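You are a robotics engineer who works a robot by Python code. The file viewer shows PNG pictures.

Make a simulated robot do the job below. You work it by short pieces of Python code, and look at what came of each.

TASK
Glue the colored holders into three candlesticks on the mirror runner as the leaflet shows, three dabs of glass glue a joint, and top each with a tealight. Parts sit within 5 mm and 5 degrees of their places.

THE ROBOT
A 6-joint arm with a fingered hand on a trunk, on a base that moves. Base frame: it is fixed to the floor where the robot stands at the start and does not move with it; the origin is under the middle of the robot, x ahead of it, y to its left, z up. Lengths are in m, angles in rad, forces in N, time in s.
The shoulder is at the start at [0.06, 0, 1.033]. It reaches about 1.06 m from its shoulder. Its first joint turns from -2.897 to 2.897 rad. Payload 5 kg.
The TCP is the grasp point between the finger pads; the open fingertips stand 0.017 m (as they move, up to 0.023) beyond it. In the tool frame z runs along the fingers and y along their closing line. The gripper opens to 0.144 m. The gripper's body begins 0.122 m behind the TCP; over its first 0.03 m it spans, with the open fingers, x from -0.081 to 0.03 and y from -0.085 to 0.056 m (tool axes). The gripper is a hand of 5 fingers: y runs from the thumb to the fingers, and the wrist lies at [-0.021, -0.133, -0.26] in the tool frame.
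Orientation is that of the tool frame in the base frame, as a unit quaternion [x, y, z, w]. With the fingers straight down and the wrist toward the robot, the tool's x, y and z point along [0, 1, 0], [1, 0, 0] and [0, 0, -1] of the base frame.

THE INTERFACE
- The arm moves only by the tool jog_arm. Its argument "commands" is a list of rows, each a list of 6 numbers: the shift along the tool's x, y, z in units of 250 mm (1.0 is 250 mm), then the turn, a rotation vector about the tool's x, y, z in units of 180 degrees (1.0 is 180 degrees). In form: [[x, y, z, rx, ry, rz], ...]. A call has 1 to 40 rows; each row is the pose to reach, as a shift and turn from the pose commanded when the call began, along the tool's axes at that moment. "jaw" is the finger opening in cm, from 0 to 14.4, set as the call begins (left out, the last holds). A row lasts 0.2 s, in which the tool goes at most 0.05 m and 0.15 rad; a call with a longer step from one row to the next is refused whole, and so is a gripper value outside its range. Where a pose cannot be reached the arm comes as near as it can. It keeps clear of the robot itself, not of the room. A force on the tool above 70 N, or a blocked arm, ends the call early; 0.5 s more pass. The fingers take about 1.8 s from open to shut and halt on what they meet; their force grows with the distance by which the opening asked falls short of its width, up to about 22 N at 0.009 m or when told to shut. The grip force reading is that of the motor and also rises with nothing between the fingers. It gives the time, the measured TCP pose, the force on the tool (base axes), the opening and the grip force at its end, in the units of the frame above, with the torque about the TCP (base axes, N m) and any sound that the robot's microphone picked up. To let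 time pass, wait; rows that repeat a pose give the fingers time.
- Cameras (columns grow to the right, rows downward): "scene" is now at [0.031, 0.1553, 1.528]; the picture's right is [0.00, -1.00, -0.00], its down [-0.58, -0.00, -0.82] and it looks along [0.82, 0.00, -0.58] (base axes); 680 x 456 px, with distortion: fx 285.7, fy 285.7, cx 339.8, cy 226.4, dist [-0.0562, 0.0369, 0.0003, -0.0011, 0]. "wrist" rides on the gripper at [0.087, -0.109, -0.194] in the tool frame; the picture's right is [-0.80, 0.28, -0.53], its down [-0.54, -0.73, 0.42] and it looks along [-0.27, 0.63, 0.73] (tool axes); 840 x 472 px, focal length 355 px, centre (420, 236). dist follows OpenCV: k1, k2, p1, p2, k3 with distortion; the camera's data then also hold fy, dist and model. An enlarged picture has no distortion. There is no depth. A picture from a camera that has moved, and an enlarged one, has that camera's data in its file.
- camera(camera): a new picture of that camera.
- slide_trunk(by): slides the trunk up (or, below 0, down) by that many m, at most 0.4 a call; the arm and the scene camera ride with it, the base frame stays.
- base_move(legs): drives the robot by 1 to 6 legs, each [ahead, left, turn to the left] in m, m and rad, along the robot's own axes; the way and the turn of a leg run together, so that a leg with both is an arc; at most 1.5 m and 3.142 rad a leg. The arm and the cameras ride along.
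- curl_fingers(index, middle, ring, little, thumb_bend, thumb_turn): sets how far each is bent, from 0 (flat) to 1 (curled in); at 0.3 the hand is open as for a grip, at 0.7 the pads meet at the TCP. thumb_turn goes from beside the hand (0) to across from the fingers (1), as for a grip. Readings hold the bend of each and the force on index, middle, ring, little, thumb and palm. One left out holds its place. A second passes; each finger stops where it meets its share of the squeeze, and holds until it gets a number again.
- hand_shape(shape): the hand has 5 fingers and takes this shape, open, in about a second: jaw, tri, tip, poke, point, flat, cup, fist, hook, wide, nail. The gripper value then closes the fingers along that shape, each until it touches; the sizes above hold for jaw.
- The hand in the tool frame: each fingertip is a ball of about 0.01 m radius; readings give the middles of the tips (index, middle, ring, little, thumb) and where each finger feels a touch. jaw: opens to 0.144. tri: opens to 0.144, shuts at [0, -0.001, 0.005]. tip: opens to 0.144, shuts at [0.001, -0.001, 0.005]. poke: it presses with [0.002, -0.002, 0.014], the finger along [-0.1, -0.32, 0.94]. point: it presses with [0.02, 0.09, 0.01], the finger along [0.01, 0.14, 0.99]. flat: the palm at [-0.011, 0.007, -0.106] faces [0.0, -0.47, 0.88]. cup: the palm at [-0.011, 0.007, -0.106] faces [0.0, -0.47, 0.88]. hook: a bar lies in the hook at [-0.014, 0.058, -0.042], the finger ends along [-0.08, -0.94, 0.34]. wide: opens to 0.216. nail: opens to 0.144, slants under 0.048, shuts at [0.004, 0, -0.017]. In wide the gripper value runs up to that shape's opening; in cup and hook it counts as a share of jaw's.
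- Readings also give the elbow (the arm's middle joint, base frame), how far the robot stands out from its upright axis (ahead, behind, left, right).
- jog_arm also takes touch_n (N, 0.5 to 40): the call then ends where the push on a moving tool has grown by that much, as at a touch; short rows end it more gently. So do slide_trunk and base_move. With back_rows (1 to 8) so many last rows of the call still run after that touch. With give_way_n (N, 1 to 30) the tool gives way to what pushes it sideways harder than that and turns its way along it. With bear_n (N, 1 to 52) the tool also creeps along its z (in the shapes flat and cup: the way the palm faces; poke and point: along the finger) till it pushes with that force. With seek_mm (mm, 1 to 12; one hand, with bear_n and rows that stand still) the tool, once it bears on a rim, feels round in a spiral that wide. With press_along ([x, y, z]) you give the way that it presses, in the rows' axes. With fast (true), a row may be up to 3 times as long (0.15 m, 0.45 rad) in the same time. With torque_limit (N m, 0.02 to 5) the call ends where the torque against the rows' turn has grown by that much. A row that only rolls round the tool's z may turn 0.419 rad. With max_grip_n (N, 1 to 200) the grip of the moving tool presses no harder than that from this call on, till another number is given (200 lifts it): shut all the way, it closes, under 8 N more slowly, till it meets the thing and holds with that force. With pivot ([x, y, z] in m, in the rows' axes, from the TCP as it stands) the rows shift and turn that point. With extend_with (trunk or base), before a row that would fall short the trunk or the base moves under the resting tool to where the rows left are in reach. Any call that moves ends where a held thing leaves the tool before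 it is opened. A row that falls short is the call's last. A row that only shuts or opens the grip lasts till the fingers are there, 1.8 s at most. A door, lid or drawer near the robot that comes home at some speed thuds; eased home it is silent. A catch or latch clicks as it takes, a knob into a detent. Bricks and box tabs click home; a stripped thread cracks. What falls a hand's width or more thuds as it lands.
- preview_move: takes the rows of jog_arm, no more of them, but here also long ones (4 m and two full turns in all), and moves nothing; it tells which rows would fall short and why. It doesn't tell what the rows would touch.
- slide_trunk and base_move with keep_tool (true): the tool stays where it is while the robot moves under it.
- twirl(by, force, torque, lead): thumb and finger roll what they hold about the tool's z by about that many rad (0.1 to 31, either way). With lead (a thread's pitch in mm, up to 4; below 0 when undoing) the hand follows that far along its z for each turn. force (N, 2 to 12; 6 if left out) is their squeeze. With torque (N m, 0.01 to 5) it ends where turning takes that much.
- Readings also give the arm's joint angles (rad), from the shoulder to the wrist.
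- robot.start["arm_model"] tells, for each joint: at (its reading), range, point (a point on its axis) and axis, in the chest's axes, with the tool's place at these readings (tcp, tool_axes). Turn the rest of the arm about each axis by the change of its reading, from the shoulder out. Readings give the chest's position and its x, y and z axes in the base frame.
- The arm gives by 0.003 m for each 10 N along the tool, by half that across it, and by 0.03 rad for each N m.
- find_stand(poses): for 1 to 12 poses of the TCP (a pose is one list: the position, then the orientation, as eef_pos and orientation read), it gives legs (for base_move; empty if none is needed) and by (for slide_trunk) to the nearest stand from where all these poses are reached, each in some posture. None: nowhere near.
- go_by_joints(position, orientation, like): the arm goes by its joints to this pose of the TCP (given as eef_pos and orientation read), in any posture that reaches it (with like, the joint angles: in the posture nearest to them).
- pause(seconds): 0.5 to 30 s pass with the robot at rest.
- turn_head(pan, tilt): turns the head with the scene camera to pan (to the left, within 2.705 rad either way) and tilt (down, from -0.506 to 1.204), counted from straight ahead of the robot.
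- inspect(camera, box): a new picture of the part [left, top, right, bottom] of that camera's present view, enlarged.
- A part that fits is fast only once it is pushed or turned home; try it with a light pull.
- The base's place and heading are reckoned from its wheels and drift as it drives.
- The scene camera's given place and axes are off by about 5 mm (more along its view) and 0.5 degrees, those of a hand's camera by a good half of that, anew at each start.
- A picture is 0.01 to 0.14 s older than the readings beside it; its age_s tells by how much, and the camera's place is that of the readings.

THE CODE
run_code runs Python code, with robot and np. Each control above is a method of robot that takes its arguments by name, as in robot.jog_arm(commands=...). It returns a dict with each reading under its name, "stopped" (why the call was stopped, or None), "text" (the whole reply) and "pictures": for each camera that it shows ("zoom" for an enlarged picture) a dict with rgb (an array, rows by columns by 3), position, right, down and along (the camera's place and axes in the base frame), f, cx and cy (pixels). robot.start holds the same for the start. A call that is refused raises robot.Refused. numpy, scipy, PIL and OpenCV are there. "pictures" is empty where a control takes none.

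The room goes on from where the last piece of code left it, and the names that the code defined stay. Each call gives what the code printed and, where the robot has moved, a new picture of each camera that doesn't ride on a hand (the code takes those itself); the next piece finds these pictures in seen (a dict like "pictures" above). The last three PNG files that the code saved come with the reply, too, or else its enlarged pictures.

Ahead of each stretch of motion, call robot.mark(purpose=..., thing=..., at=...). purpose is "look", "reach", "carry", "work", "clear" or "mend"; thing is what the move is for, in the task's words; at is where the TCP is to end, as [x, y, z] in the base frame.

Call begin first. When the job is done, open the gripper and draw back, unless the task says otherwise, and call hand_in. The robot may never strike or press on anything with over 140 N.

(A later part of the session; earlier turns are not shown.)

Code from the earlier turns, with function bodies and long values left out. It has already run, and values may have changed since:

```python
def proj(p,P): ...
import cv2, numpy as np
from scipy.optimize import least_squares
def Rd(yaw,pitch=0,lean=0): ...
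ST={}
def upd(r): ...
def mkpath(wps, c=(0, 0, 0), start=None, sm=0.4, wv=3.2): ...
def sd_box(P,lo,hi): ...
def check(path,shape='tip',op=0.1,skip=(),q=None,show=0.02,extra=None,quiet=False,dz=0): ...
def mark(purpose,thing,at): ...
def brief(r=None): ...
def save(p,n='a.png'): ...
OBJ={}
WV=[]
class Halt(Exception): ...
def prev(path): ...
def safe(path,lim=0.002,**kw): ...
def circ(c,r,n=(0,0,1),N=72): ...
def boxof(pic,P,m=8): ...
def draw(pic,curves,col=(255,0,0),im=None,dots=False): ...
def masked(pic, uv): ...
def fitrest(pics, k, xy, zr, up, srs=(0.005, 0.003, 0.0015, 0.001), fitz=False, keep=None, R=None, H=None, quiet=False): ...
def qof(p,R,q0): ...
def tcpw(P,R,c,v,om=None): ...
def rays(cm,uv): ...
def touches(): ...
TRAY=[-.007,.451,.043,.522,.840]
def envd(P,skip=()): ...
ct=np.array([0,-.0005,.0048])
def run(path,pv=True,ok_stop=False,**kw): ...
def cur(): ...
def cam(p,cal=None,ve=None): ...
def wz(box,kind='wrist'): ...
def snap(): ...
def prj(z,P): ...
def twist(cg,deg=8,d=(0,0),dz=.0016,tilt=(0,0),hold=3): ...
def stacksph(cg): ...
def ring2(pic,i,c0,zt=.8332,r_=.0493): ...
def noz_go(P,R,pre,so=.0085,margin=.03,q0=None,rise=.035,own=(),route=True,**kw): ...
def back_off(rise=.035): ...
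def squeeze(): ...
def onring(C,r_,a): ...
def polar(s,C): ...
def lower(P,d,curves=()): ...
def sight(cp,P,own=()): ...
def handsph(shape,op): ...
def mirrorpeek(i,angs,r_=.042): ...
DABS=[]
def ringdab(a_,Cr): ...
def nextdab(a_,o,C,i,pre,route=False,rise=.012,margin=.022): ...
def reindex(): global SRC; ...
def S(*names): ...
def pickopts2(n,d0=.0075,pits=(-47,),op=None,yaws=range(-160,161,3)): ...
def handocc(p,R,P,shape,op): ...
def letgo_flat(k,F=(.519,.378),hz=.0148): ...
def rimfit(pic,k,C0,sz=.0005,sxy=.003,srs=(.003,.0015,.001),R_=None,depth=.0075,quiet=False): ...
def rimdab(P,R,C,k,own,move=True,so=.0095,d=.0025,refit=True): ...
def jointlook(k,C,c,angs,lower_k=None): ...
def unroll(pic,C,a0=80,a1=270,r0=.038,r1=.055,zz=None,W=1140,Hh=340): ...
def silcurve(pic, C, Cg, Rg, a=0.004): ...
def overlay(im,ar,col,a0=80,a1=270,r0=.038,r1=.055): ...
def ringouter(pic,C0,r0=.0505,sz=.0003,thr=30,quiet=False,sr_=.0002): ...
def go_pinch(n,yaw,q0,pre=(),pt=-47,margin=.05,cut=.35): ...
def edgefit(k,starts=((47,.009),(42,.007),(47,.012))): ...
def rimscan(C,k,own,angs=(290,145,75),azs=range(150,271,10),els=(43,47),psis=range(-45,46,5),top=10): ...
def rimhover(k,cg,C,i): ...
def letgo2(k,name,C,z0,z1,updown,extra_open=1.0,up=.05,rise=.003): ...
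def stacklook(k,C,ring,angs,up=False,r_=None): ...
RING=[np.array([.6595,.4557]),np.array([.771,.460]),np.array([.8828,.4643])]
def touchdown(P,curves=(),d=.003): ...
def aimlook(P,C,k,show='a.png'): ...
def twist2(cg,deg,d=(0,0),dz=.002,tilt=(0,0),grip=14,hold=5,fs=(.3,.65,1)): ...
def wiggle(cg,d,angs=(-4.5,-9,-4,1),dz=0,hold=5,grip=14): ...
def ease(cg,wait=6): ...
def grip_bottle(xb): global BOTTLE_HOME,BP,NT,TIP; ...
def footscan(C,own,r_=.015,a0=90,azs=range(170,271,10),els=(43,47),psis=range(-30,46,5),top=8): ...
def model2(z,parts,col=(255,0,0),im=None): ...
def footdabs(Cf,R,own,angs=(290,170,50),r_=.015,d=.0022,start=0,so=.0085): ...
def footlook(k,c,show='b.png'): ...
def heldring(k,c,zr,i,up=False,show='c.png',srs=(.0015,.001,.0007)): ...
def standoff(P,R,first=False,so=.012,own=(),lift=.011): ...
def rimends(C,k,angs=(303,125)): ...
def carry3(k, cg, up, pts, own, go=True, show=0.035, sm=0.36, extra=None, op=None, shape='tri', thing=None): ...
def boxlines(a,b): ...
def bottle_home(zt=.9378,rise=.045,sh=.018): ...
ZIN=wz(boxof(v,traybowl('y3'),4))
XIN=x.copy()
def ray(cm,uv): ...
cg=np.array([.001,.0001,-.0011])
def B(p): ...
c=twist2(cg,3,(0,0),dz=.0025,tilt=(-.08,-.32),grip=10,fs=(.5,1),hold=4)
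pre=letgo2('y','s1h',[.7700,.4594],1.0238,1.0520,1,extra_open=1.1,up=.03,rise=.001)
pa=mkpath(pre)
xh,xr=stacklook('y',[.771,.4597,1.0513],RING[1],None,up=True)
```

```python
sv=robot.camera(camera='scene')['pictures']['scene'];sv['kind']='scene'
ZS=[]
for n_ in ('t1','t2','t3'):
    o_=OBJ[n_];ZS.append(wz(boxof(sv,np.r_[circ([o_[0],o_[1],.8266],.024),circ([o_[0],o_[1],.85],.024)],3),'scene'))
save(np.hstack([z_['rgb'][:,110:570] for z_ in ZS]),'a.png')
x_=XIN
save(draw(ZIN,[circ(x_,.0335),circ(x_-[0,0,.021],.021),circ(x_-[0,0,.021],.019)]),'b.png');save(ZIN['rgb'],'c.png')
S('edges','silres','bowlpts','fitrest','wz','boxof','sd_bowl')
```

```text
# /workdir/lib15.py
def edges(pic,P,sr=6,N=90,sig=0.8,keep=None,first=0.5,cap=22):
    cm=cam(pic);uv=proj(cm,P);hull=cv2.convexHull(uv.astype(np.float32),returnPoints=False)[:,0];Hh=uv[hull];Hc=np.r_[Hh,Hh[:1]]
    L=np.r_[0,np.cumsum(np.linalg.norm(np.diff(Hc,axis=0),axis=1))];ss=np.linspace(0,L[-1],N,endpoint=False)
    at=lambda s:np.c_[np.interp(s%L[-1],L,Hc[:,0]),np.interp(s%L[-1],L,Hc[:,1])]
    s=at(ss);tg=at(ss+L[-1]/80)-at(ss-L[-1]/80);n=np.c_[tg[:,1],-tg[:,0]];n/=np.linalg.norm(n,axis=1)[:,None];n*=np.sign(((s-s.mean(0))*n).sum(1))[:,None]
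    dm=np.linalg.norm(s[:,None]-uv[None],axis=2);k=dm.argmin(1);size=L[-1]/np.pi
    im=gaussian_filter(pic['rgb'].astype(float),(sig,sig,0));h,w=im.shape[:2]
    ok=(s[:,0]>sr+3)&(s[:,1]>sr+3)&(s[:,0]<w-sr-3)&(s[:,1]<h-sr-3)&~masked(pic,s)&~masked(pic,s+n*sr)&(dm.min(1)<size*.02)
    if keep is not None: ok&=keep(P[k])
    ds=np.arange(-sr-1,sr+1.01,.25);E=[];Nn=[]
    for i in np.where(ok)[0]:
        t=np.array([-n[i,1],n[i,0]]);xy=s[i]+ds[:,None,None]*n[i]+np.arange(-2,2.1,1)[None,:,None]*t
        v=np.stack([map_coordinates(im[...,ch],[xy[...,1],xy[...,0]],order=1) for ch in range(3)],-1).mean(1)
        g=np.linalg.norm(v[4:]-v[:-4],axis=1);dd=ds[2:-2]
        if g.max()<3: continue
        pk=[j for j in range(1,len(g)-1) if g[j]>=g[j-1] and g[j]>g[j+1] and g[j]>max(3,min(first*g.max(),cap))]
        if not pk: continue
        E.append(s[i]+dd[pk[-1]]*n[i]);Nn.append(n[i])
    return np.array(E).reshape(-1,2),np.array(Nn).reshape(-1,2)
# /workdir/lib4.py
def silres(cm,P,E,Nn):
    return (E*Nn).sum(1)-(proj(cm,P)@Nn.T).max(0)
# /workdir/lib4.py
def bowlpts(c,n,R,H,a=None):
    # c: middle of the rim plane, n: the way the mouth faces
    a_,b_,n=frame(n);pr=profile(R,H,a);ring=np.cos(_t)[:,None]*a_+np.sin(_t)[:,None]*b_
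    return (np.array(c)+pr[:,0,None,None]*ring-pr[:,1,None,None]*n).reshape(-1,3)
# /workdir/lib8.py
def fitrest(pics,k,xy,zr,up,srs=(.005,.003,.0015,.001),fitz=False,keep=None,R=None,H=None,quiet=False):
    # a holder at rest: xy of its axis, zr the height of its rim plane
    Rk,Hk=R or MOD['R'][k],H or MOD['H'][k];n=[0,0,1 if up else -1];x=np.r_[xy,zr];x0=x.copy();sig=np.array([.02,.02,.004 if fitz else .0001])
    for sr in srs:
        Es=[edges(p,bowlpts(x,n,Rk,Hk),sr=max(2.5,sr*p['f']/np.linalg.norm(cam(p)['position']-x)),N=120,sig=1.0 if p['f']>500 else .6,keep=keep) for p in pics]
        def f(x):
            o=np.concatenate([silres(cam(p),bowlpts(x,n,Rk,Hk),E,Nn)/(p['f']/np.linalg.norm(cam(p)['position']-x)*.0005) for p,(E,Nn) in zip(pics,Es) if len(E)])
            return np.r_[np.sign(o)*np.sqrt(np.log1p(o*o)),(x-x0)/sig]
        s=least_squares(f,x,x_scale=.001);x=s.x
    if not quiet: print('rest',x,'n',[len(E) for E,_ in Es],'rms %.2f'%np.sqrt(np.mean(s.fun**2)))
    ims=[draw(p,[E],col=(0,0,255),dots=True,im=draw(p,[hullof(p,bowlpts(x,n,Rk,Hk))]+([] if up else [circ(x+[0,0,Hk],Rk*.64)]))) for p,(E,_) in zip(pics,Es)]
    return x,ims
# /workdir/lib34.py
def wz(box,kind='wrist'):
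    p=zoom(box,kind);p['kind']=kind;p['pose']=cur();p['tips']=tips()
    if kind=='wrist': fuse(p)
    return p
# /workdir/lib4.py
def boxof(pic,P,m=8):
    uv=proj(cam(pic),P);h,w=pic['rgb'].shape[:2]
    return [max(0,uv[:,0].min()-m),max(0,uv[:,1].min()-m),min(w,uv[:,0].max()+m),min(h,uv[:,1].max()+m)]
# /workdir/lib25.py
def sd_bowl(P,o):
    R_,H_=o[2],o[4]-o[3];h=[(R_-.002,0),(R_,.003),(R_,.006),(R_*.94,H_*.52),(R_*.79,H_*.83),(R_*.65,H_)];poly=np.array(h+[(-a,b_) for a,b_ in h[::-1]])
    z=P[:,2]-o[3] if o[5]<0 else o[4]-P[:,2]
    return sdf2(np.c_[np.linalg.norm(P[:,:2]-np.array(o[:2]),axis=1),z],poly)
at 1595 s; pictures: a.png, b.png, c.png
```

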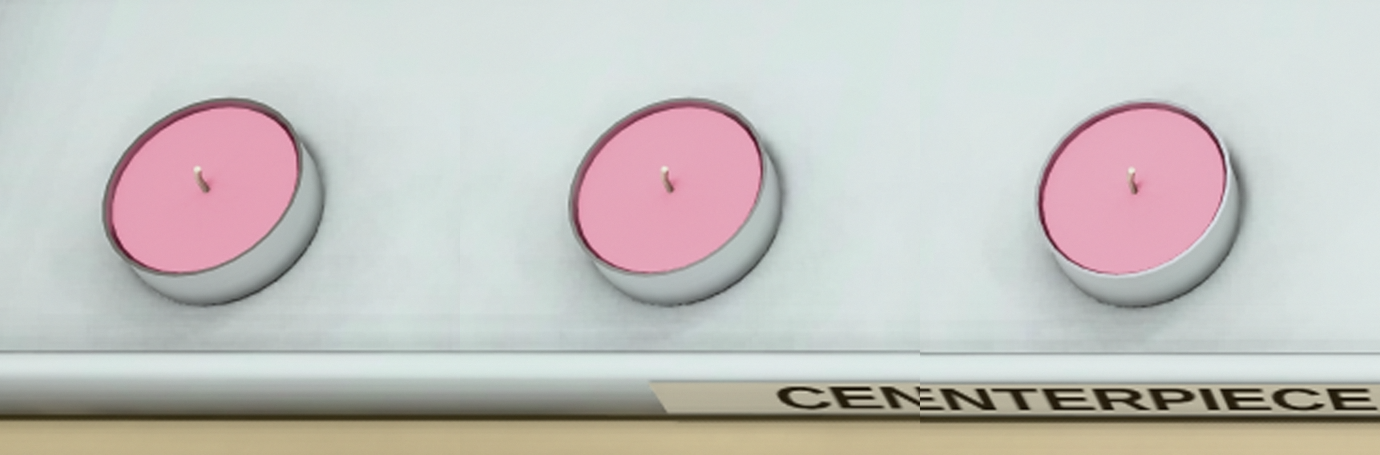

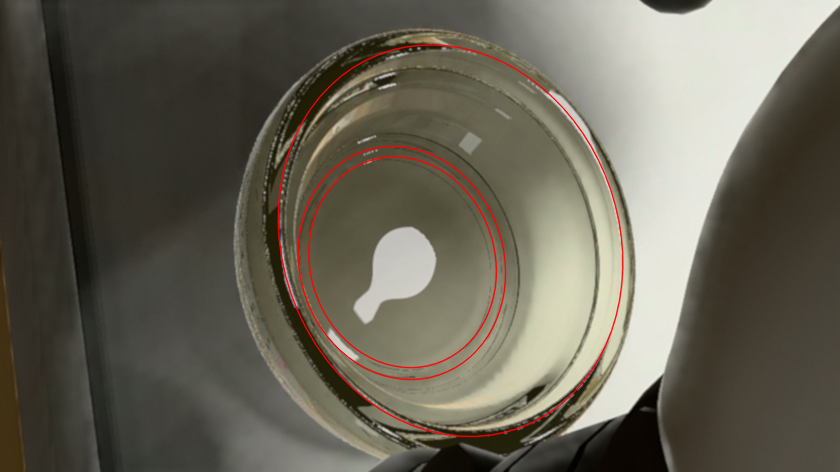

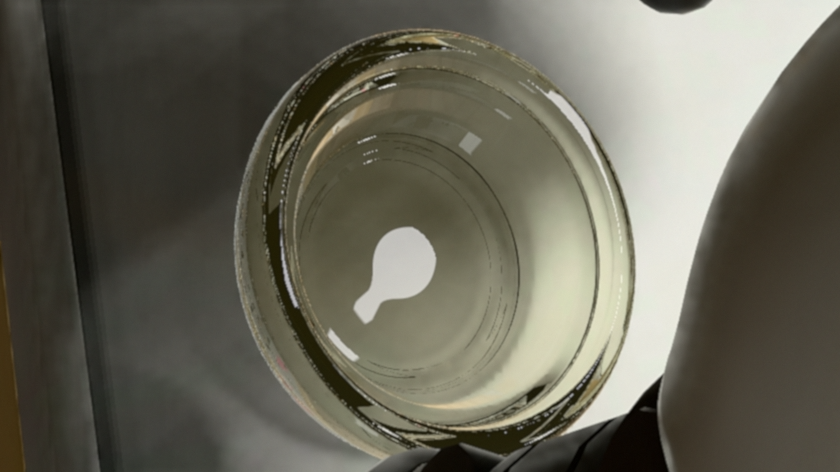

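```python
src='''
TL=dict(r=.019,h=.016)
def cylpts(c,r,h,n=(0,0,1)):
    # c: middle of the top
    n=np.array(n,float);return np.r_[circ(c,r,n),circ(np.array(c)-n*h,r,n)]
def pinkedge(pic,c,r):
    im=pic['rgb'].astype(float);s=(im[...,0]-im[...,1])/(im.sum(2)/3+12);m=(cv2.GaussianBlur(s,(0,0),1.)>.13)&(im[...,2]>im[...,1]*.98)
    n,lab,st,ce=cv2.connectedComponentsWithStats(m.astype(np.uint8));uv=proj(cam(pic),np.array(c))[0]
    i=max(range(1,n),key=lambda i:st[i,4]/(1+(np.linalg.norm(ce[i]-uv)/60)**2));cs,_=cv2.findContours((lab==i).astype(np.uint8),cv2.RETR_EXTERNAL,cv2.CHAIN_APPROX_NONE)
    return max(cs,key=len)[::5,0].astype(float)
def fitpink(pic,c,r=None,fitz=False,keep=None):
    E=pinkedge(pic,c,r or TL['r']-.0007);E=E[~masked(pic,E)]
    if keep is not None: E=E[keep(E)]
    cm=cam(pic);D_=rays(cm,E);c=np.array(c,float)
    def f(y):
        z=y[2] if fitz else c[2];P=cm['position']+D_*((z-cm['position'][2])/D_[:,2])[:,None];o=(np.linalg.norm(P[:,:2]-y[:2],axis=1)-(r or y[2]))/.0002
        return np.sign(o)*np.sqrt(np.log1p(o*o))
    y=np.r_[c[:2],c[2] if fitz else TL['r']-.0007]
    y[:2]=(cm['position']+D_*((c[2]-cm['position'][2])/D_[:,2])[:,None])[:,:2].mean(0)*.5+c[:2]*.5
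    for ls in (10,1): y=least_squares(lambda y:f(y),y,x_scale=.001).x
    return y,E
'''
open('/workdir/lib84.py','w').write(src);exec(src)
ims=[];TP={}
for n_,z_ in zip(('t1','t2','t3'),ZS):
    o_=OBJ[n_];y,E=fitpink(z_,[o_[0],o_[1],.8426]);print(n_,y);TP[n_]=y[:2]
    c_=np.r_[y[:2],.8426]
    ims.append(draw(z_,[E],col=(0,0,255),dots=True,im=draw(z_,[circ(c_,y[2]+.0008),circ(c_-[0,0,.016],y[2]+.0008)]))[:,110:570])
save(np.hstack(ims),'a.png')
```

```text
t1 [0.0599 0.0827 0.0185]
t2 [0.1399 0.0825 0.0184]
t3 [0.2199 0.0824 0.0183]
at 1595 s; pictures: a.png
```

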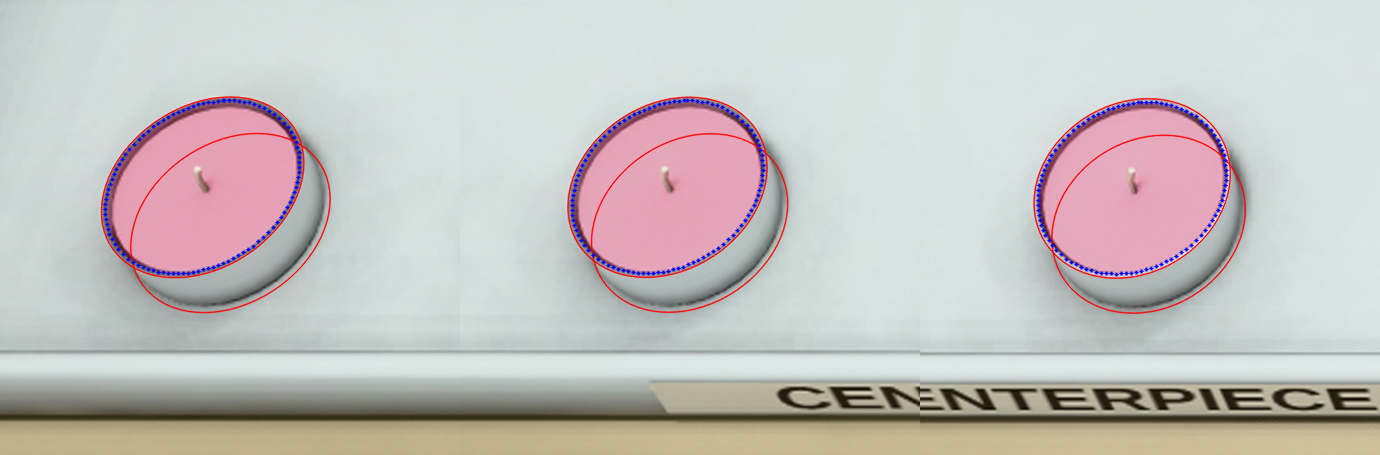

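```python
src='''
if '_envd2' not in globals(): _envd2=envd
def envd(P,skip=()):
    E=_envd2(P,skip)
    if 'shelf' in E: E['shelf']=np.min([sd_box(P,(-.6,.356,1.390),(.779,.62,1.46)),sd_box(P,(-.6,.362,1.370),(.716,.46,1.40)),sd_box(P,(.70,.36,1.378),(.752,.62,1.40)),sd_box(P,(.70,.45,1.34),(.752,.62,1.40))],0)
    return E
ZTL=.8412
def over_tl(n,yaw):
    Rp=Rd(yaw,0,-.5);Gp=np.r_[TP[n],ZTL];return [tcpw(Gp+[0,0,.075],Rp,ct,.2),tcpw(Gp+[0,0,.03],Rp,ct,.1)]
def look_tl(n,show='a.png'):
    v=snap();c=np.r_[TP[n],ZTL];z=wz(boxof(v,cylpts(c,.021,.016),6));y,E=fitpink(z,c);c2=np.r_[y[:2],ZTL];y2,_=fitpink(z,c2,r=.0184,fitz=True)
    print('tealight',y,'shift mm',((c2-c)*1000).round(1),'free z',y2)
    save(draw(z,[E],col=(0,0,255),dots=True,im=draw(z,[circ(c2,y[2]+.0007),circ(c2-[0,0,.0146],y[2]+.0007)])),show);return c2,z
'''
open('/workdir/lib85.py','w').write(src);exec(src)
TP={'t1':np.array([.0595,.0835]),'t2':np.array([.1395,.0832]),'t3':np.array([.2196,.083])}
for n_ in TP: OBJ[n_]=[*TP[n_],.0195,.8266,.842]
print(ct,TRAY)
p0,R0=cur();Ry=lambda y:Rd(y,0,-.5)
w=[(np.array([.768,.425,1.082]),Ry(32),.14),(np.array([.72,.398,1.08]),Ry(5),.18),(np.array([.62,.385,1.06]),Ry(-16),.22),(np.array([.46,.33,1.02]),Ry(-32),.24),(np.array([.28,.17,.96]),Ry(-44),.24)]+over_tl('t3',-46)
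pa=mkpath(w);o=check(pa,'tri',.075,show=.04);print(len(pa),prev(pa))
```

```text
[ 0.     -0.0005  0.0048] [-0.007, 0.451, 0.043, 0.522, 0.84]
rows 25 ikerr 0.0000 maxdq 0.52 q_end [-1.08  0.63  1.84 -1.07  1.22  2.06] |q6|min 0.47 {'table': (0.0399, 'itip', 24), 'shelf': (0.0092, 'j6', 4), 'trayrim': (0.0196, 'ttip', 24), 't2': (0.0364, 'ttip', 24), 't3': (0.0289, 'ttip', 24), 's1h': (0.012, 'mtip', 6)}
25 every row is in reach
at 1595 s; pictures: scene
```

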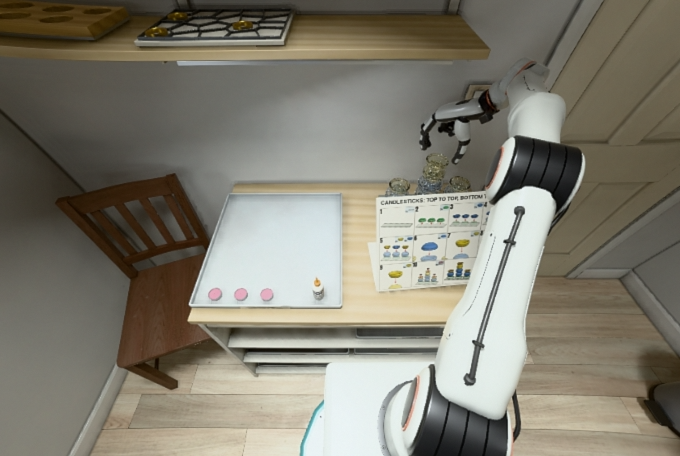

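```python
YT=-68
for w0 in ([(np.array([.778,.42,1.08]),Ry(36),.14),(np.array([.772,.382,1.078]),Ry(14),.16),(np.array([.70,.372,1.068]),Ry(-10),.2)],
           [(np.array([.778,.42,1.08]),Ry(36),.14),(np.array([.775,.378,1.077]),Ry(12),.16),(np.array([.71,.368,1.066]),Ry(-14),.2)],
           [(np.array([.775,.41,1.08]),Ry(36),.14),(np.array([.765,.37,1.074]),Ry(14),.16),(np.array([.70,.362,1.062]),Ry(-10),.2)]):
    w=w0+[(np.array([.58,.365,1.045]),Ry(-24),.22),(np.array([.44,.31,1.01]),Ry(-40),.24),(np.array([.28,.165,.955]),Ry(-60),.24)]+over_tl('t3',YT)
    pa=mkpath(w);o=check(pa,'tri',.07,show=.04)
for n_ in TP:
    Rp=Ry(YT);p_=np.r_[TP[n_],ZTL+.0005]-Rp@ct;q=qof(p_,Rp,o['q']);check([(p_,Rp)],'tri',.052,q=q,show=.03)
```

```text
rows 27 ikerr 0.0000 maxdq 0.45 q_end [-1.05  0.73  1.66 -0.96  1.48  2.12] |q6|min 0.45 {'table': (0.0399, 'itip', 26), 'shelf': (0.0309, 'j6', 4), 'leaflet': (0.0348, 'lDIP', 14), 'trayrim': (0.0243, 'ttip', 26), 't2': (0.0258, 'ttip', 26), 't3': (0.0272, 'ttip', 26), 's1g': (0.0355, 'mtip', 7), 's1h': (0.0059, 'mtip', 7)}
rows 27 ikerr 0.0000 maxdq 0.42 q_end [-1.05  0.73  1.66 -0.96  1.48  2.12] |q6|min 0.44 {'table': (0.0399, 'itip', 26), 'shelf': (0.0327, 'j6', 4), 'leaflet': (0.0386, 'lDIP', 15), 'trayrim': (0.0243, 'ttip', 26), 't2': (0.0258, 'ttip', 26), 't3': (0.0272, 'ttip', 26), 's1g': (0.0347, 'mtip', 7), 's1h': (0.0051, 'mtip', 7)}
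rows 27 ikerr 0.0000 maxdq 0.47 q_end [-1.05  0.73  1.66 -0.96  1.48  2.12] |q6|min 0.42 {'table': (0.0399, 'itip', 26), 'shelf': (0.0347, 'j6', 3), 'leaflet': (0.0353, 'lDIP', 14), 'trayrim': (0.0243, 'ttip', 26), 't2': (0.0258, 'ttip', 26), 't3': (0.0272, 'ttip', 26), 's1g': (0.0353, 'mtip', 5), 's1h': (0.0061, 'mtip', 6)}
rows 1 ikerr 0.0000 maxdq 0.00 q_end [-1.16  1.17  0.91 -1.05  1.89  1.87] |q6|min 1.89 {'table': (0.0103, 'itip', 0), 'trayrim': (0.0063, 'itip', 0), 't1': (0.006, 'ttip', 0), 't2': (0.0094, 'mBack', 0)}
rows 1 ikerr 0.0000 maxdq 0.00 q_end [-1.11  0.95  1.34 -0.97  1.62  2.05] |q6|min 1.62 {'table': (0.0103, 'itip', 0), 'trayrim': (0.0063, 'itip', 0), 't1': (0.0175, 'tBack', 0), 't2': (0.006, 'ttip', 0), 't3': (0.0095, 'mBack', 0)}
rows 1 ikerr 0.0000 maxdq 0.00 q_end [-1.05  0.79  1.65 -0.94  1.42  2.16] |q6|min 1.42 {'table': (0.0103, 'itip', 0), 'trayrim': (0.0063, 'itip', 0), 't2': (0.0175, 'tBack', 0), 't3': (0.006, 'ttip', 0)}
at 1595 s; pictures: none, as the robot has not moved
```

```python
w=[(np.array([.778,.42,1.0845]),Ry(36),.14),(np.array([.775,.378,1.0845]),Ry(12),.16),(np.array([.71,.368,1.081]),Ry(-14),.2),(np.array([.58,.365,1.055]),Ry(-24),.22),(np.array([.44,.31,1.015]),Ry(-40),.24),(np.array([.28,.165,.955]),Ry(-60),.24)]+over_tl('t3',YT)
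pa=mkpath(w);o=safe(pa,shape='tri',op=.07,show=.04,lim=.012)
mark('reach','tealight',np.r_[TP['t3'],ZTL+.005])
run(pa,jaw=5.1);brief()
c_t,z=look_tl('t3')
```

```text
rows 27 ikerr 0.0000 maxdq 0.40 q_end [-1.05  0.73  1.66 -0.96  1.48  2.12] |q6|min 0.48 {'table': (0.0399, 'itip', 26), 'shelf': (0.0288, 'j6', 4), 'leaflet': (0.0391, 'lDIP', 15), 'trayrim': (0.0243, 'ttip', 26), 't2': (0.0258, 'ttip', 26), 't3': (0.0272, 'ttip', 26), 's1h': (0.015, 'mtip', 7)}
t 1601.1 tcp [0.2199 0.0816 0.8732] pinch [0.2166 0.0865 0.8676] F [0.1338 0.1486 0.1   ] M [-0.0357  0.0052  0.02  ] open 0.0515 ff [0.1, 0.0, 0.1, 0.0, 0.0, 0.0] tips [0.0116 0.0348 0.0066] [-0.0001 -0.0374  0.0046] q [-1.052  0.731  1.669 -0.956  1.464  2.124]
tealight [0.2218 0.0822 0.0183] shift mm [ 2.2 -0.8  0. ] free z [0.2223 0.082  0.8405]
at 1601 s; pictures: scene, a.png
```

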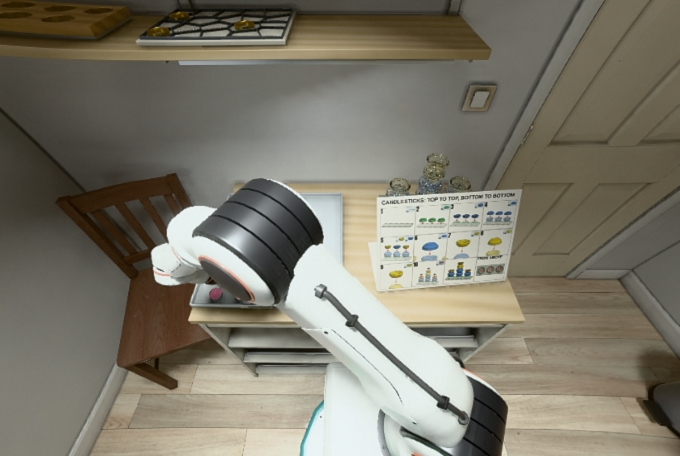

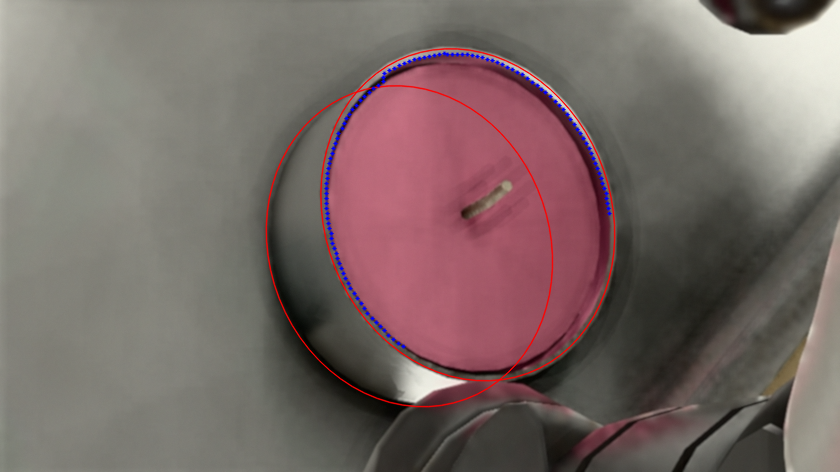

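```python
src='''
def grip_tl(n,c,yaw,force=4.5):
    Rp=Rd(yaw,0,-.5);Gp=np.r_[c[:2],ZTL];mark('reach','tealight',Gp-Rp@ct)
    pa=mkpath([(Gp+[0,0,.018],Rp,.06),(Gp+[0,0,.005],Rp,.05),(Gp,Rp,.025)],ct,sm=.2);safe(pa,shape='tri',op=.051,skip=(n,),lim=.001,show=.008);run(pa,pv=False)
    snap();p,R=cur();e=Gp-(p+R@ct);print('off mm',(e*1000).round(1))
    if np.linalg.norm(e)>.002 or e[2]<-.0012: run([(p+e,R)],pv=False)
    r=upd(robot.jog_arm(commands=[[0]*6]*2,jaw=0,max_grip_n=force))
    if r['finger forces'][4]<force*.7: r=upd(robot.pause(seconds=.5))
    brief();OBJ.pop(n,None);return held_tl(cur()[1].T@(np.r_[c[:2],ZTL]-cur()[0]))
def held_tl(cg,show='a.png'):
    v=snap();p,R=cur();c=p+R@cg;z=wz(boxof(v,cylpts(c,.021,.016),6));y,E=fitpink(z,c,r=.0183,fitz=True);y0,_=fitpink(z,c)
    p,R=cur();g=R.T@(np.r_[y0[:2],c[2]]-p);print('held tealight: model',cg,'seen',g,'r %.4f'%y0[2],'free z',R.T@(y-p),'n',len(E))
    c2=np.r_[y0[:2],c[2]];save(draw(z,[E],col=(0,0,255),dots=True,im=draw(z,[circ(c2,.019),circ(c2-[0,0,.0146],.019)])),show);return g
'''
open('/workdir/lib86.py','w').write(src);exec(src)
cgt=grip_tl('t3',c_t,YT)
```

```text
rows 4 ikerr 0.0000 maxdq 0.02 q_end [-1.05  0.78  1.66 -0.94  1.41  2.17] |q6|min 1.41 {'trayrim': (0.0058, 'itip', 3)}
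off mm [-0.5 -0.5  1. ]
t 1604.3 tcp [0.2222 0.0824 0.8453] pinch [0.2177 0.0878 0.8405] F [ 0.2303 -0.342  -0.2   ] M [ 0.0007 -0.0141 -0.03  ] open 0.032 ff [2.3, 1.2, 0.0, 0.1, 3.3, 0.0] tips [0.0128 0.0243 0.0055] [ 0.0005 -0.0288  0.004 ] q [-1.049  0.784  1.662 -0.944  1.419  2.169]
  > mean force: [-0.12, 0.33, -0.03]
  > touch: [[0.0093, 0.0168, 0.0041], [-0.0069, 0.0164, 0.0045], -, -, [0.001, -0.0185, 0.005]]
held tealight: model [-0.0001 -0.0005  0.0041] seen [-0.0262 -0.0054  0.004 ] r 0.0446 free z [ 0.0682 -0.109  -0.1942] n 60
at 1604 s; pictures: scene, a.png
```

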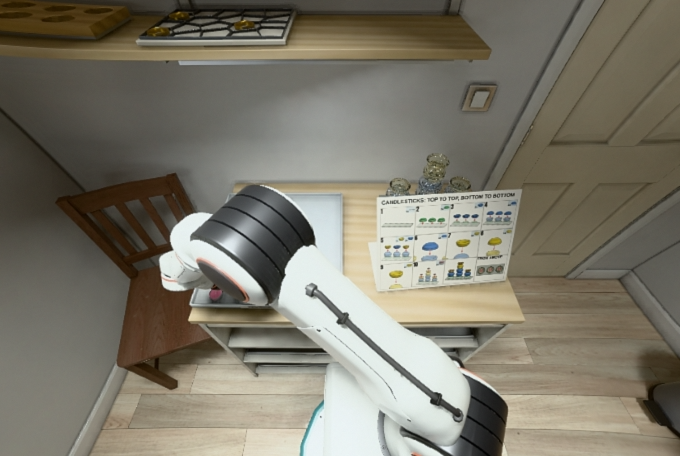

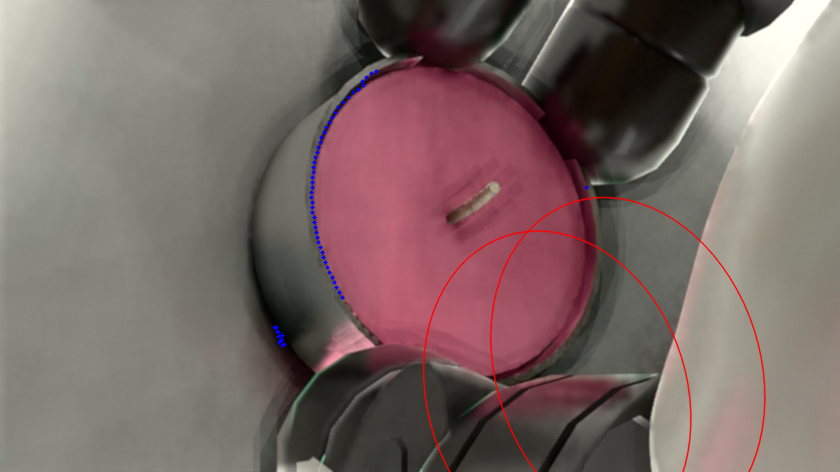

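```python
src='''
def held_tl(cg,show='a.png'):
    v=snap();p,R=cur();c=p+R@cg;z=wz(boxof(v,cylpts(c,.021,.016),6));p,R=cur();c=p+R@cg
    E=pinkedge(z,c,.0183);cm=cam(z);D_=rays(cm,E);P=cm['position']+D_*((c[2]-cm['position'][2])/D_[:,2])[:,None]
    t=(P-p)@R-cg;ang=np.degrees(np.arctan2(t[:,1],t[:,0]));ok=(np.abs(np.linalg.norm(t[:,:2],axis=1)-.0183)<.003)&~((ang>48)&(ang<132))&~((ang>-135)&(ang<-25))
    Pk=P[ok];f=lambda y:(lambda o:np.sign(o)*np.sqrt(np.log1p(o*o)))((np.linalg.norm(Pk[:,:2]-y,axis=1)-.0183)/.0004)
    y=least_squares(f,c[:2],x_scale=.001).x;c2=np.r_[y,c[2]];g=R.T@(c2-p);print('held tealight: model',cg,'seen',g,'n',ok.sum(),'touch',np.round(touches(),4).tolist())
    save(draw(z,[E[ok]],col=(0,0,255),dots=True,im=draw(z,[circ(c2,.019),circ(c2-[0,0,.0146],.019)])),show);return g
def tlsph(cg): return [np.r_[cg+[.012*np.cos(a),.012*np.sin(a),.0073],.0085] for a in np.arange(8)*np.pi/4]+[np.r_[cg+[0,0,.0073],.0085]]
'''
open('/workdir/lib87.py','w').write(src);exec(src)
cgt=held_tl(np.array([.0003,-.0005,.0041]))
p0,R0=cur();c0=p0+R0@cgt
for yf in (-30,-10,10):
  for zc in (1.078,):
    pts=[(c0+[0,0,.045],None,.1),((.30,.20,.975),-56,.24),((.45,.335,1.03),-38,.24),((.60,.375,1.06),-26,.22),((.71,.372,zc),-16,.2),((.80,.378,zc),-10,.18),((.872,.42,1.05),yf*.6-4,.16),((.8812,.4652,.99),yf,.12),((.8812,.4652,.9668),yf,.06)]
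    try: pa=carry3('y',cgt,True,pts,'s2d',go=False,show=.04,extra=tlsph(cgt),op=.034);print(len(pa))
    except Halt as e: print(e)
```

```text
held tealight: model [ 0.0003 -0.0005  0.0041] seen [-0.0002 -0.0004  0.0041] n 89 touch [[0.0093, 0.0168, 0.0041], [-0.0069, 0.0164, 0.0045], [0.001, -0.0185, 0.005]]
rows 25 ikerr 0.0000 maxdq 0.31 q_end [ 0.37  0.77  1.32 -0.36  0.48  0.22] |q6|min 0.48 {'s2c': (0.0359, 'held', 24), 's2d': (0.0094, 'held', 24), 's1h': (0.0179, 'itip', 16)}
rows 3 ikerr 0.0000 maxdq 0.02 q_end [ 0.37  0.77  1.32 -0.36  0.47  0.23] |q6|min 0.47 {'s2c': (0.0369, 'itip', 2), 's1h': (0.0287, 'thenar', 2)}
29
rows 25 ikerr 0.0000 maxdq 0.31 q_end [ 0.44  0.8   1.27  0.23  0.54 -0.68] |q6|min 0.48 {'s2c': (0.0359, 'held', 24), 's2d': (0.0094, 'held', 24), 's1h': (0.0174, 'itip', 17)}
rows 3 ikerr 0.0000 maxdq 0.02 q_end [ 0.44  0.8   1.27  0.24  0.53 -0.68] |q6|min 0.53 {'s2c': (0.0368, 'itip', 2)}
29
rows 25 ikerr 0.0000 maxdq 0.31 q_end [ 0.5   0.89  1.11  0.42  0.82 -1.28] |q6|min 0.48 {'s2c': (0.0359, 'held', 24), 's2d': (0.0094, 'held', 24), 's1h': (0.0167, 'itip', 17)}
rows 3 ikerr 0.0000 maxdq 0.02 q_end [ 0.5   0.89  1.11  0.42  0.81 -1.28] |q6|min 0.81 {'s2c': (0.0368, 'itip', 2)}
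29
at 1604 s; pictures: a.png
```

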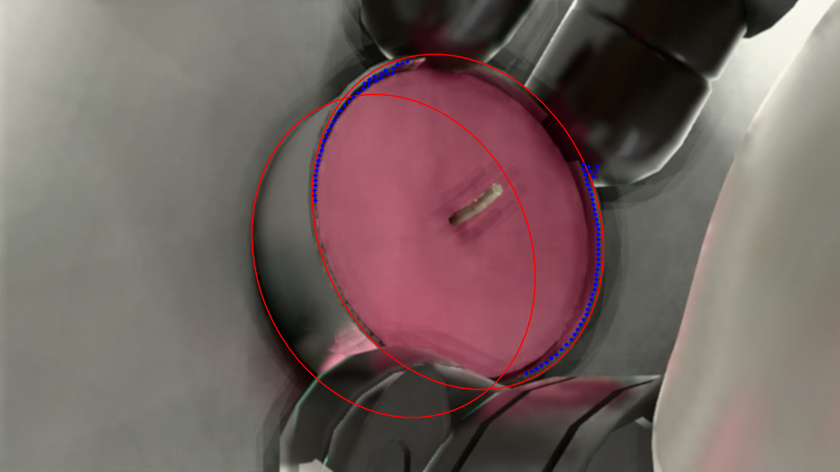

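```python
yf=-10;zc=1.079
pts=[(c0+[0,0,.045],None,.08),((.30,.20,.975),-56,.24),((.45,.335,1.03),-38,.24),((.60,.372,1.06),-26,.22),((.71,.368,zc),-16,.2),((.80,.374,zc),-10,.18),((.874,.42,1.05),-10,.16),((.8812,.4652,.99),yf,.12),((.8812,.4652,.9668),yf,.06)]
carry3('y',cgt,True,pts,'s2d',show=.04,extra=tlsph(cgt),op=.034,thing='tealight');brief()
cgt=held_tl(cgt,'b.png')
src='''
def tl_hover(cg,C,i):
    v=WV[-1];p,R=cur();c=p+R@cg;C=np.array(C,float)
    z2=wz(boxof(v,np.r_[circ(np.r_[RING[i],.833],.056),circ(C,.044),circ(c,.025)],6));xr,E=ringouter(v,np.r_[RING[i],.833],quiet=True)
    xh,im=fitrest([z2],'y',C[:2],C[2],True,srs=(.002,.001),H=.027);p,R=cur();c=p+R@cg
    print('tealight top',c,'minus holder mm',((c-xh)*1000).round(1),'minus ring',((c-xr[:3])[:2]*1000).round(1),'holder-ring',((xh-xr[:3])[:2]*1000).round(1),len(E))
    save(draw(z2,[circ(xr[:3],.0505),circ(c,.019)],col=(255,255,0),im=im[0]),'a.png');return c,xh,xr
'''
open('/workdir/lib88.py','w').write(src);exec(src)
c,xh,xr=tl_hover(cgt,[.8806,.4656,.9438],2)
```

```text
rows 26 ikerr 0.0000 maxdq 0.30 q_end [ 0.44  0.8   1.27  0.23  0.54 -0.68] |q6|min 0.48 {'trayrim': (0.037, 'held', 0), 's2c': (0.0358, 'held', 25), 's2d': (0.0093, 'held', 25), 's1h': (0.0201, 'itip', 18)}
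rows 3 ikerr 0.0000 maxdq 0.02 q_end [ 0.44  0.8   1.27  0.24  0.53 -0.68] |q6|min 0.53 {'s2c': (0.0368, 'itip', 2)}
t 1611.4 tcp [0.8819 0.4656 0.9686] pinch [0.8748 0.4658 0.9636] F [-0.1929  0.9812  0.1   ] M [ 0.0379 -0.0476 -0.03  ] open 0.0317 ff [2.9, 1.0, 0.0, 0.0, 3.7, 0.0] tips [0.0132 0.0254 0.0058] [ 0.0008 -0.0276  0.0042] q [ 0.438  0.796  1.278  0.229  0.527 -0.668]
  > touch: [[0.0091, 0.0171, 0.0051], [-0.0072, 0.0164, 0.0055], -, -, [0.0015, -0.0185, 0.0056]]
held tealight: model [-0.0002 -0.0004  0.0041] seen [ 0.0005 -0.0004  0.0041] n 83 touch [[0.0091, 0.0171, 0.0051], [-0.0072, 0.0164, 0.0055], [0.0015, -0.0185, 0.0056]]
rest [0.8814 0.4653 0.9438] n [59] rms 0.81
tealight top [0.8818 0.4655 0.9641] minus holder mm [ 0.4  0.1 20.3] minus ring [-2.1  2.1] holder-ring [-2.5  2. ] 52
at 1611 s; pictures: scene, b.png, a.png
```

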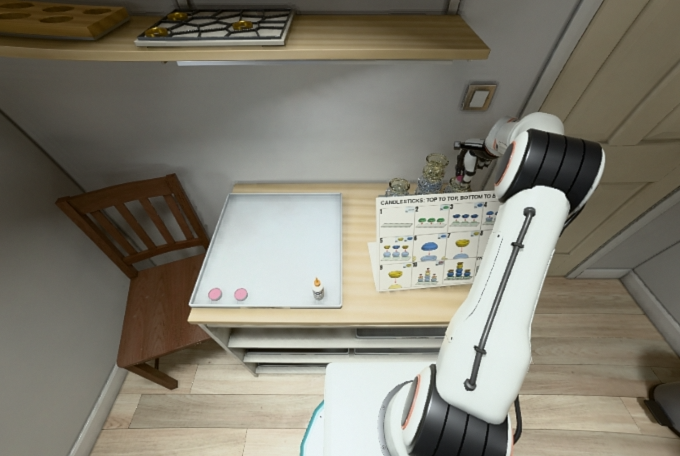

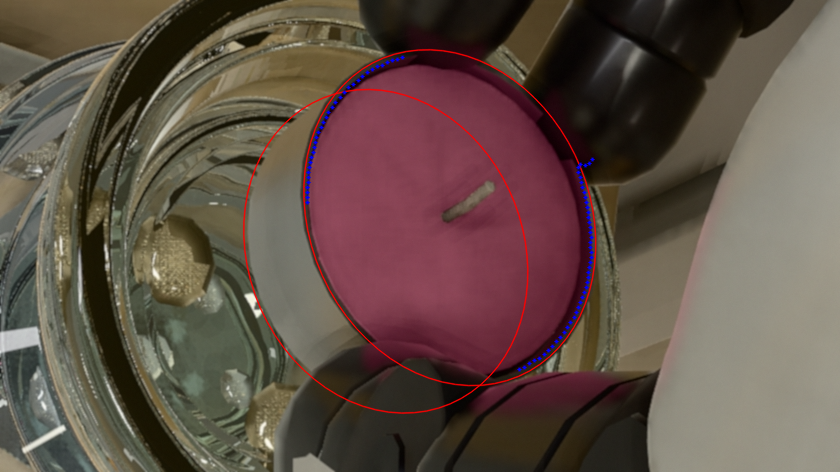

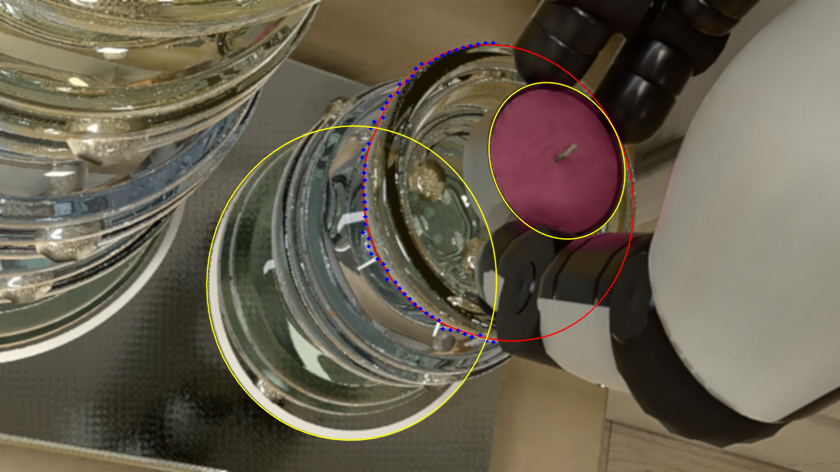

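```python
src='''
def tl_drop(cg,c,xh,dxy,gap=.0118,up=.03):
    p0,R0=cur();d=np.r_[dxy,xh[2]+gap-c[2]]
    r=run(mkpath([(p0+d*[1,1,.55],R0,.025),(p0+d,R0,.015)],sm=.1),touch_n=2,ok_stop=True,pv=False);snap();p,R=cur();print('top',p+R@cg,'F',ST['r']['wrist_force'],'ff',ST['r']['finger forces'])
    return p+R@cg
def tl_open(C,i,up=.03,yaw=None):
    p0,R0=cur();mark('clear','tealight',p0+[0,0,up])
    r=upd(robot.jog_arm(commands=[[0]*6]*2,jaw=4.6));print(r['text'][-200:]);brief()
    run(mkpath([(p0+[0,0,up],R0,.09)]),pv=False);return tl_check(C,i)
def tl_check(C,i,depth=.0064):
    v=snap();C=np.array(C,float);z2=wz(boxof(v,np.r_[circ(np.r_[RING[i],.833],.056),circ(C,.044)],6));xr,E=ringouter(v,np.r_[RING[i],.833],quiet=True)
    xh,im=fitrest([z2],'y',C[:2],C[2],True,srs=(.002,.001),H=.027)
    z=wz(boxof(v,circ(xh,.04),3));c=xh-[0,0,depth];y,E=fitpink(z,c);y2,_=fitpink(z,np.r_[y[:2],c[2]],r=.0183,fitz=True);c2=np.r_[y[:2],c[2]]
    print('tealight',y,'free z',y2,'minus holder mm',((c2-xh)[:2]*1000).round(1),'minus ring',((c2-xr[:3])[:2]*1000).round(1),'holder-ring',((xh-xr[:3])[:2]*1000).round(1))
    save(draw(z2,[circ(xr[:3],.0505)],col=(255,255,0),im=im[0]),'a.png');save(draw(z,[E],col=(0,0,255),dots=True,im=draw(z,[circ(c2,.019),circ(c2-[0,0,.0146],.019),circ(xh,.0335)])),'b.png');return c2,xh,xr,z
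'''
open('/workdir/lib89.py','w').write(src);exec(src)
c1=tl_drop(cgt,c,xh,[.0008,-.0009]);print(c1-xh)
c2,xh,xr,z=tl_open(xh,2)
```

```text
top [0.882  0.4638 0.9574] F [-0.8, 0.9, -0.8] ff [2.8, 1.0, 0.1, 0.1, 3.7, 0.0]
[ 0.0006 -0.0015  0.0135]
nds out: [0.877, 0.319, 0.319, 0.376]
chest position: [0.4985, -0.3934, 1.172]
chest axes: [[0.7404, 0.6722, -0.0016], [-0.6722, 0.7404, 0.0005], [0.0015, 0.0007, 1.0]]
head pan, tilt: [-0.002, 0.881]
t 1613.8 tcp [0.8827 0.4638 0.9602] pinch [0.8764 0.4636 0.9551] F [ 0.7061  0.0369 -0.5   ] M [-0.0007  0.0141  0.01  ] open 0.0452 ff [0.1, 0.0, 0.0, 0.0, 0.0, 0.0] tips [0.0123 0.0329 0.0062] [ 0.0001 -0.0356  0.004 ] q [ 0.44   0.801  1.286  0.244  0.511 -0.679]
  > mean force: [0.06, -0.02, -0.02]
rest [0.8824 0.465  0.9438] n [85] rms 0.85
tealight [0.8832 0.4652 0.0185] free z [0.8819 0.464  0.9405] minus holder mm [0.9 0.2] minus ring [-1.3  1.9] holder-ring [-2.2  1.8]
at 1615 s; pictures: scene, a.png, b.png
```

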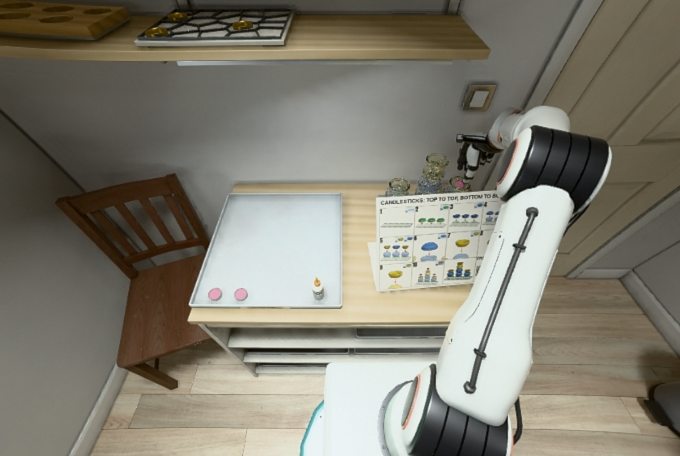

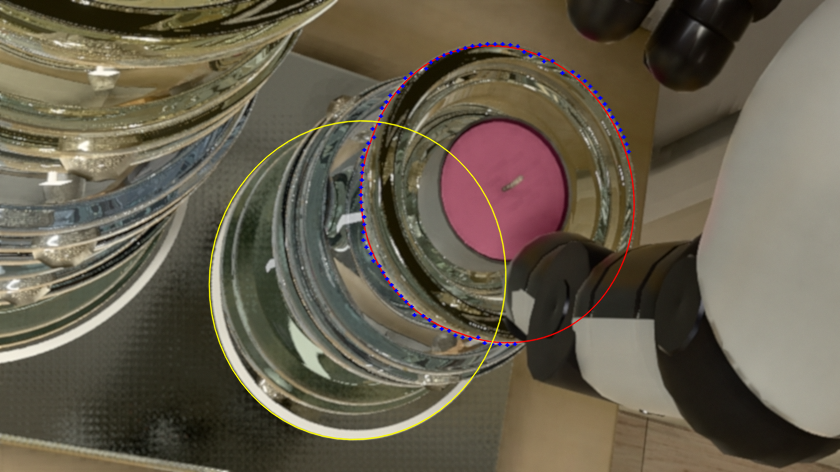

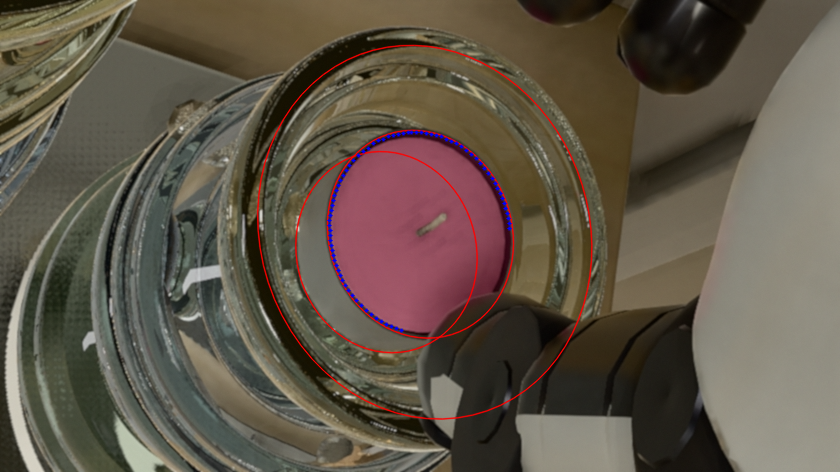

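```python
w=[(np.array([.878,.43,1.045]),Ry(-10),.16),(np.array([.815,.376,1.084]),Ry(-10),.18),(np.array([.71,.366,1.084]),Ry(-16),.2),(np.array([.58,.365,1.058]),Ry(-26),.22),(np.array([.42,.31,1.015]),Ry(-41),.24),(np.array([.215,.165,.955]),Ry(-60),.24)]+over_tl('t2',YT)
pa=mkpath(w);o=safe(pa[1:],shape='tri',op=.051,show=.04,lim=.012)
mark('reach','tealight',np.r_[TP['t2'],ZTL+.005])
run(pa,jaw=5.1);brief()
c_t,z=look_tl('t2')
```

```text
rows 26 ikerr 0.0000 maxdq 0.30 q_end [-1.11  0.9   1.34 -0.98  1.67  2.01] |q6|min 0.49 {'table': (0.0398, 'itip', 25), 'trayrim': (0.0264, 'ttip', 25), 't1': (0.0308, 'ttip', 25), 't2': (0.0217, 'ttip', 25), 's1h': (0.0184, 'itip', 4)}
t 1621.3 tcp [0.1387 0.0829 0.8763] pinch [0.1359 0.0886 0.8711] F [ 0.5128 -0.3272 -0.2   ] M [-0.0067 -0.0074 -0.02  ] open 0.0494 ff [0.0, 0.1, 0.0, 0.0, 0.0, 0.0] tips [0.0127 0.0362 0.0064] [-0.0001 -0.0372  0.004 ] q [-1.114  0.888  1.365 -0.979  1.653  2.016]
tealight [0.1422 0.0823 0.0184] shift mm [ 2.7 -0.9  0. ] free z [0.1425 0.0822 0.8408]
at 1621 s; pictures: scene, a.png
```

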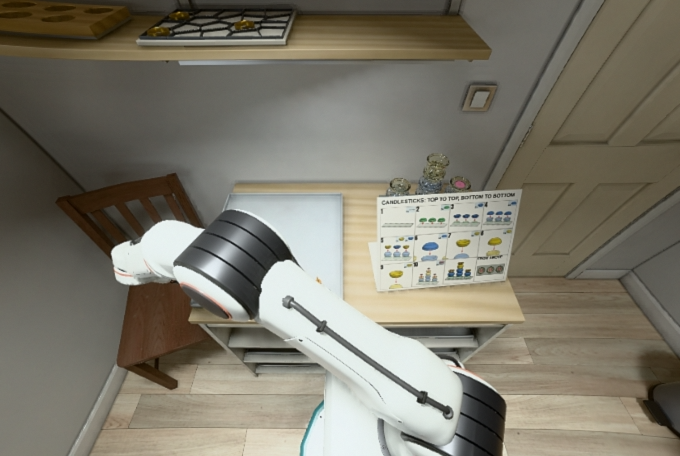

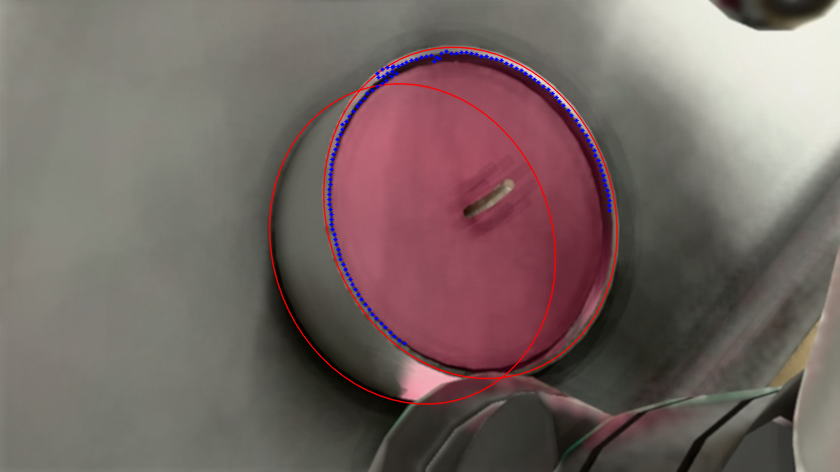

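```python
cgt=grip_tl('t2',c_t,YT)
p0,R0=cur();c0=p0+R0@cgt
pts=[(c0+[0,0,.045],None,.08),((.24,.20,.975),-56,.24),((.43,.335,1.03),-38,.24),((.59,.368,1.06),-25,.22),((.71,.366,1.079),-12,.2),((.775,.378,1.082),12,.16),((.777,.425,1.082),35,.12),((.7712,.4602,1.0805),40,.08),((.7710,.4602,1.075),40,.05)]
pa=carry3('y',cgt,True,pts,'s1h',go=False,show=.04,extra=tlsph(cgt),op=.034);print(len(pa))
print(np.round([np.r_[p+R_@cgt,np.degrees(np.arctan2(-R_[0,1],R_[1,1]))] for p,R_ in pa[-12:]],3))
```

```text
rows 5 ikerr 0.0000 maxdq 0.02 q_end [-1.11  0.94  1.36 -0.96  1.6   2.06] |q6|min 1.60 {'trayrim': (0.0058, 'itip', 4)}
off mm [ 0.2 -1.1  0.3]
t 1624.2 tcp [0.1428 0.0816 0.8451] pinch [0.1386 0.0868 0.8398] F [ 0.156  -0.2751  1.8   ] M [-0.0275 -0.0156 -0.03  ] open 0.0286 ff [2.9, 0.7, 0.0, 0.0, 3.7, 0.0] tips [0.0133 0.0243 0.0058] [-0.0006 -0.0285  0.0047] q [-1.11   0.937  1.361 -0.96   1.604  2.063]
  > mean force: [-0.07, 0.05, 0.39]
  > touch: [[0.01, 0.0167, 0.0063], [-0.0072, 0.0158, 0.0057], -, -, [0.0003, -0.0193, 0.0051]]
held tealight: model [ 0.0008 -0.0004  0.0039] seen [ 0.0001 -0.0009  0.0039] n 87 touch [[0.01, 0.0167, 0.0063], [-0.0072, 0.0158, 0.0057], [0.0003, -0.0193, 0.0051]]
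rows 29 ikerr 0.0000 maxdq 0.36 q_end [ 0.41  0.83  0.94  0.27  1.33 -1.69] |q6|min 0.48 {'shelf': (0.0264, 'j6', 23), 'trayrim': (0.0368, 'held', 0), 's1g': (0.0367, 'held', 28), 's1h': (0.0092, 'held', 28)}
rows 3 ikerr 0.0000 maxdq 0.06 q_end [ 0.41  0.83  0.94  0.27  1.33 -1.69] |q6|min 1.31 {'shelf': (0.0389, 'j6', 0), 's1g': (0.0388, 'ttip', 2)}
33
[[ 0.744  0.372  1.081  0.568]
 [ 0.76   0.375  1.081  6.386]
 [ 0.772  0.38   1.082 11.848]
 [ 0.775  0.387  1.082 16.516]
 [ 0.776  0.396  1.082 20.879]
 [ 0.776  0.405  1.082 25.243]
 [ 0.777  0.414  1.082 29.606]
 [ 0.777  0.424  1.082 33.702]
 [ 0.775  0.437  1.081 36.683]
 [ 0.773  0.452  1.08  38.809]
 [ 0.771  0.46   1.077 39.904]
 [ 0.771  0.46   1.075 40.   ]]
at 1624 s; pictures: scene, a.png
```

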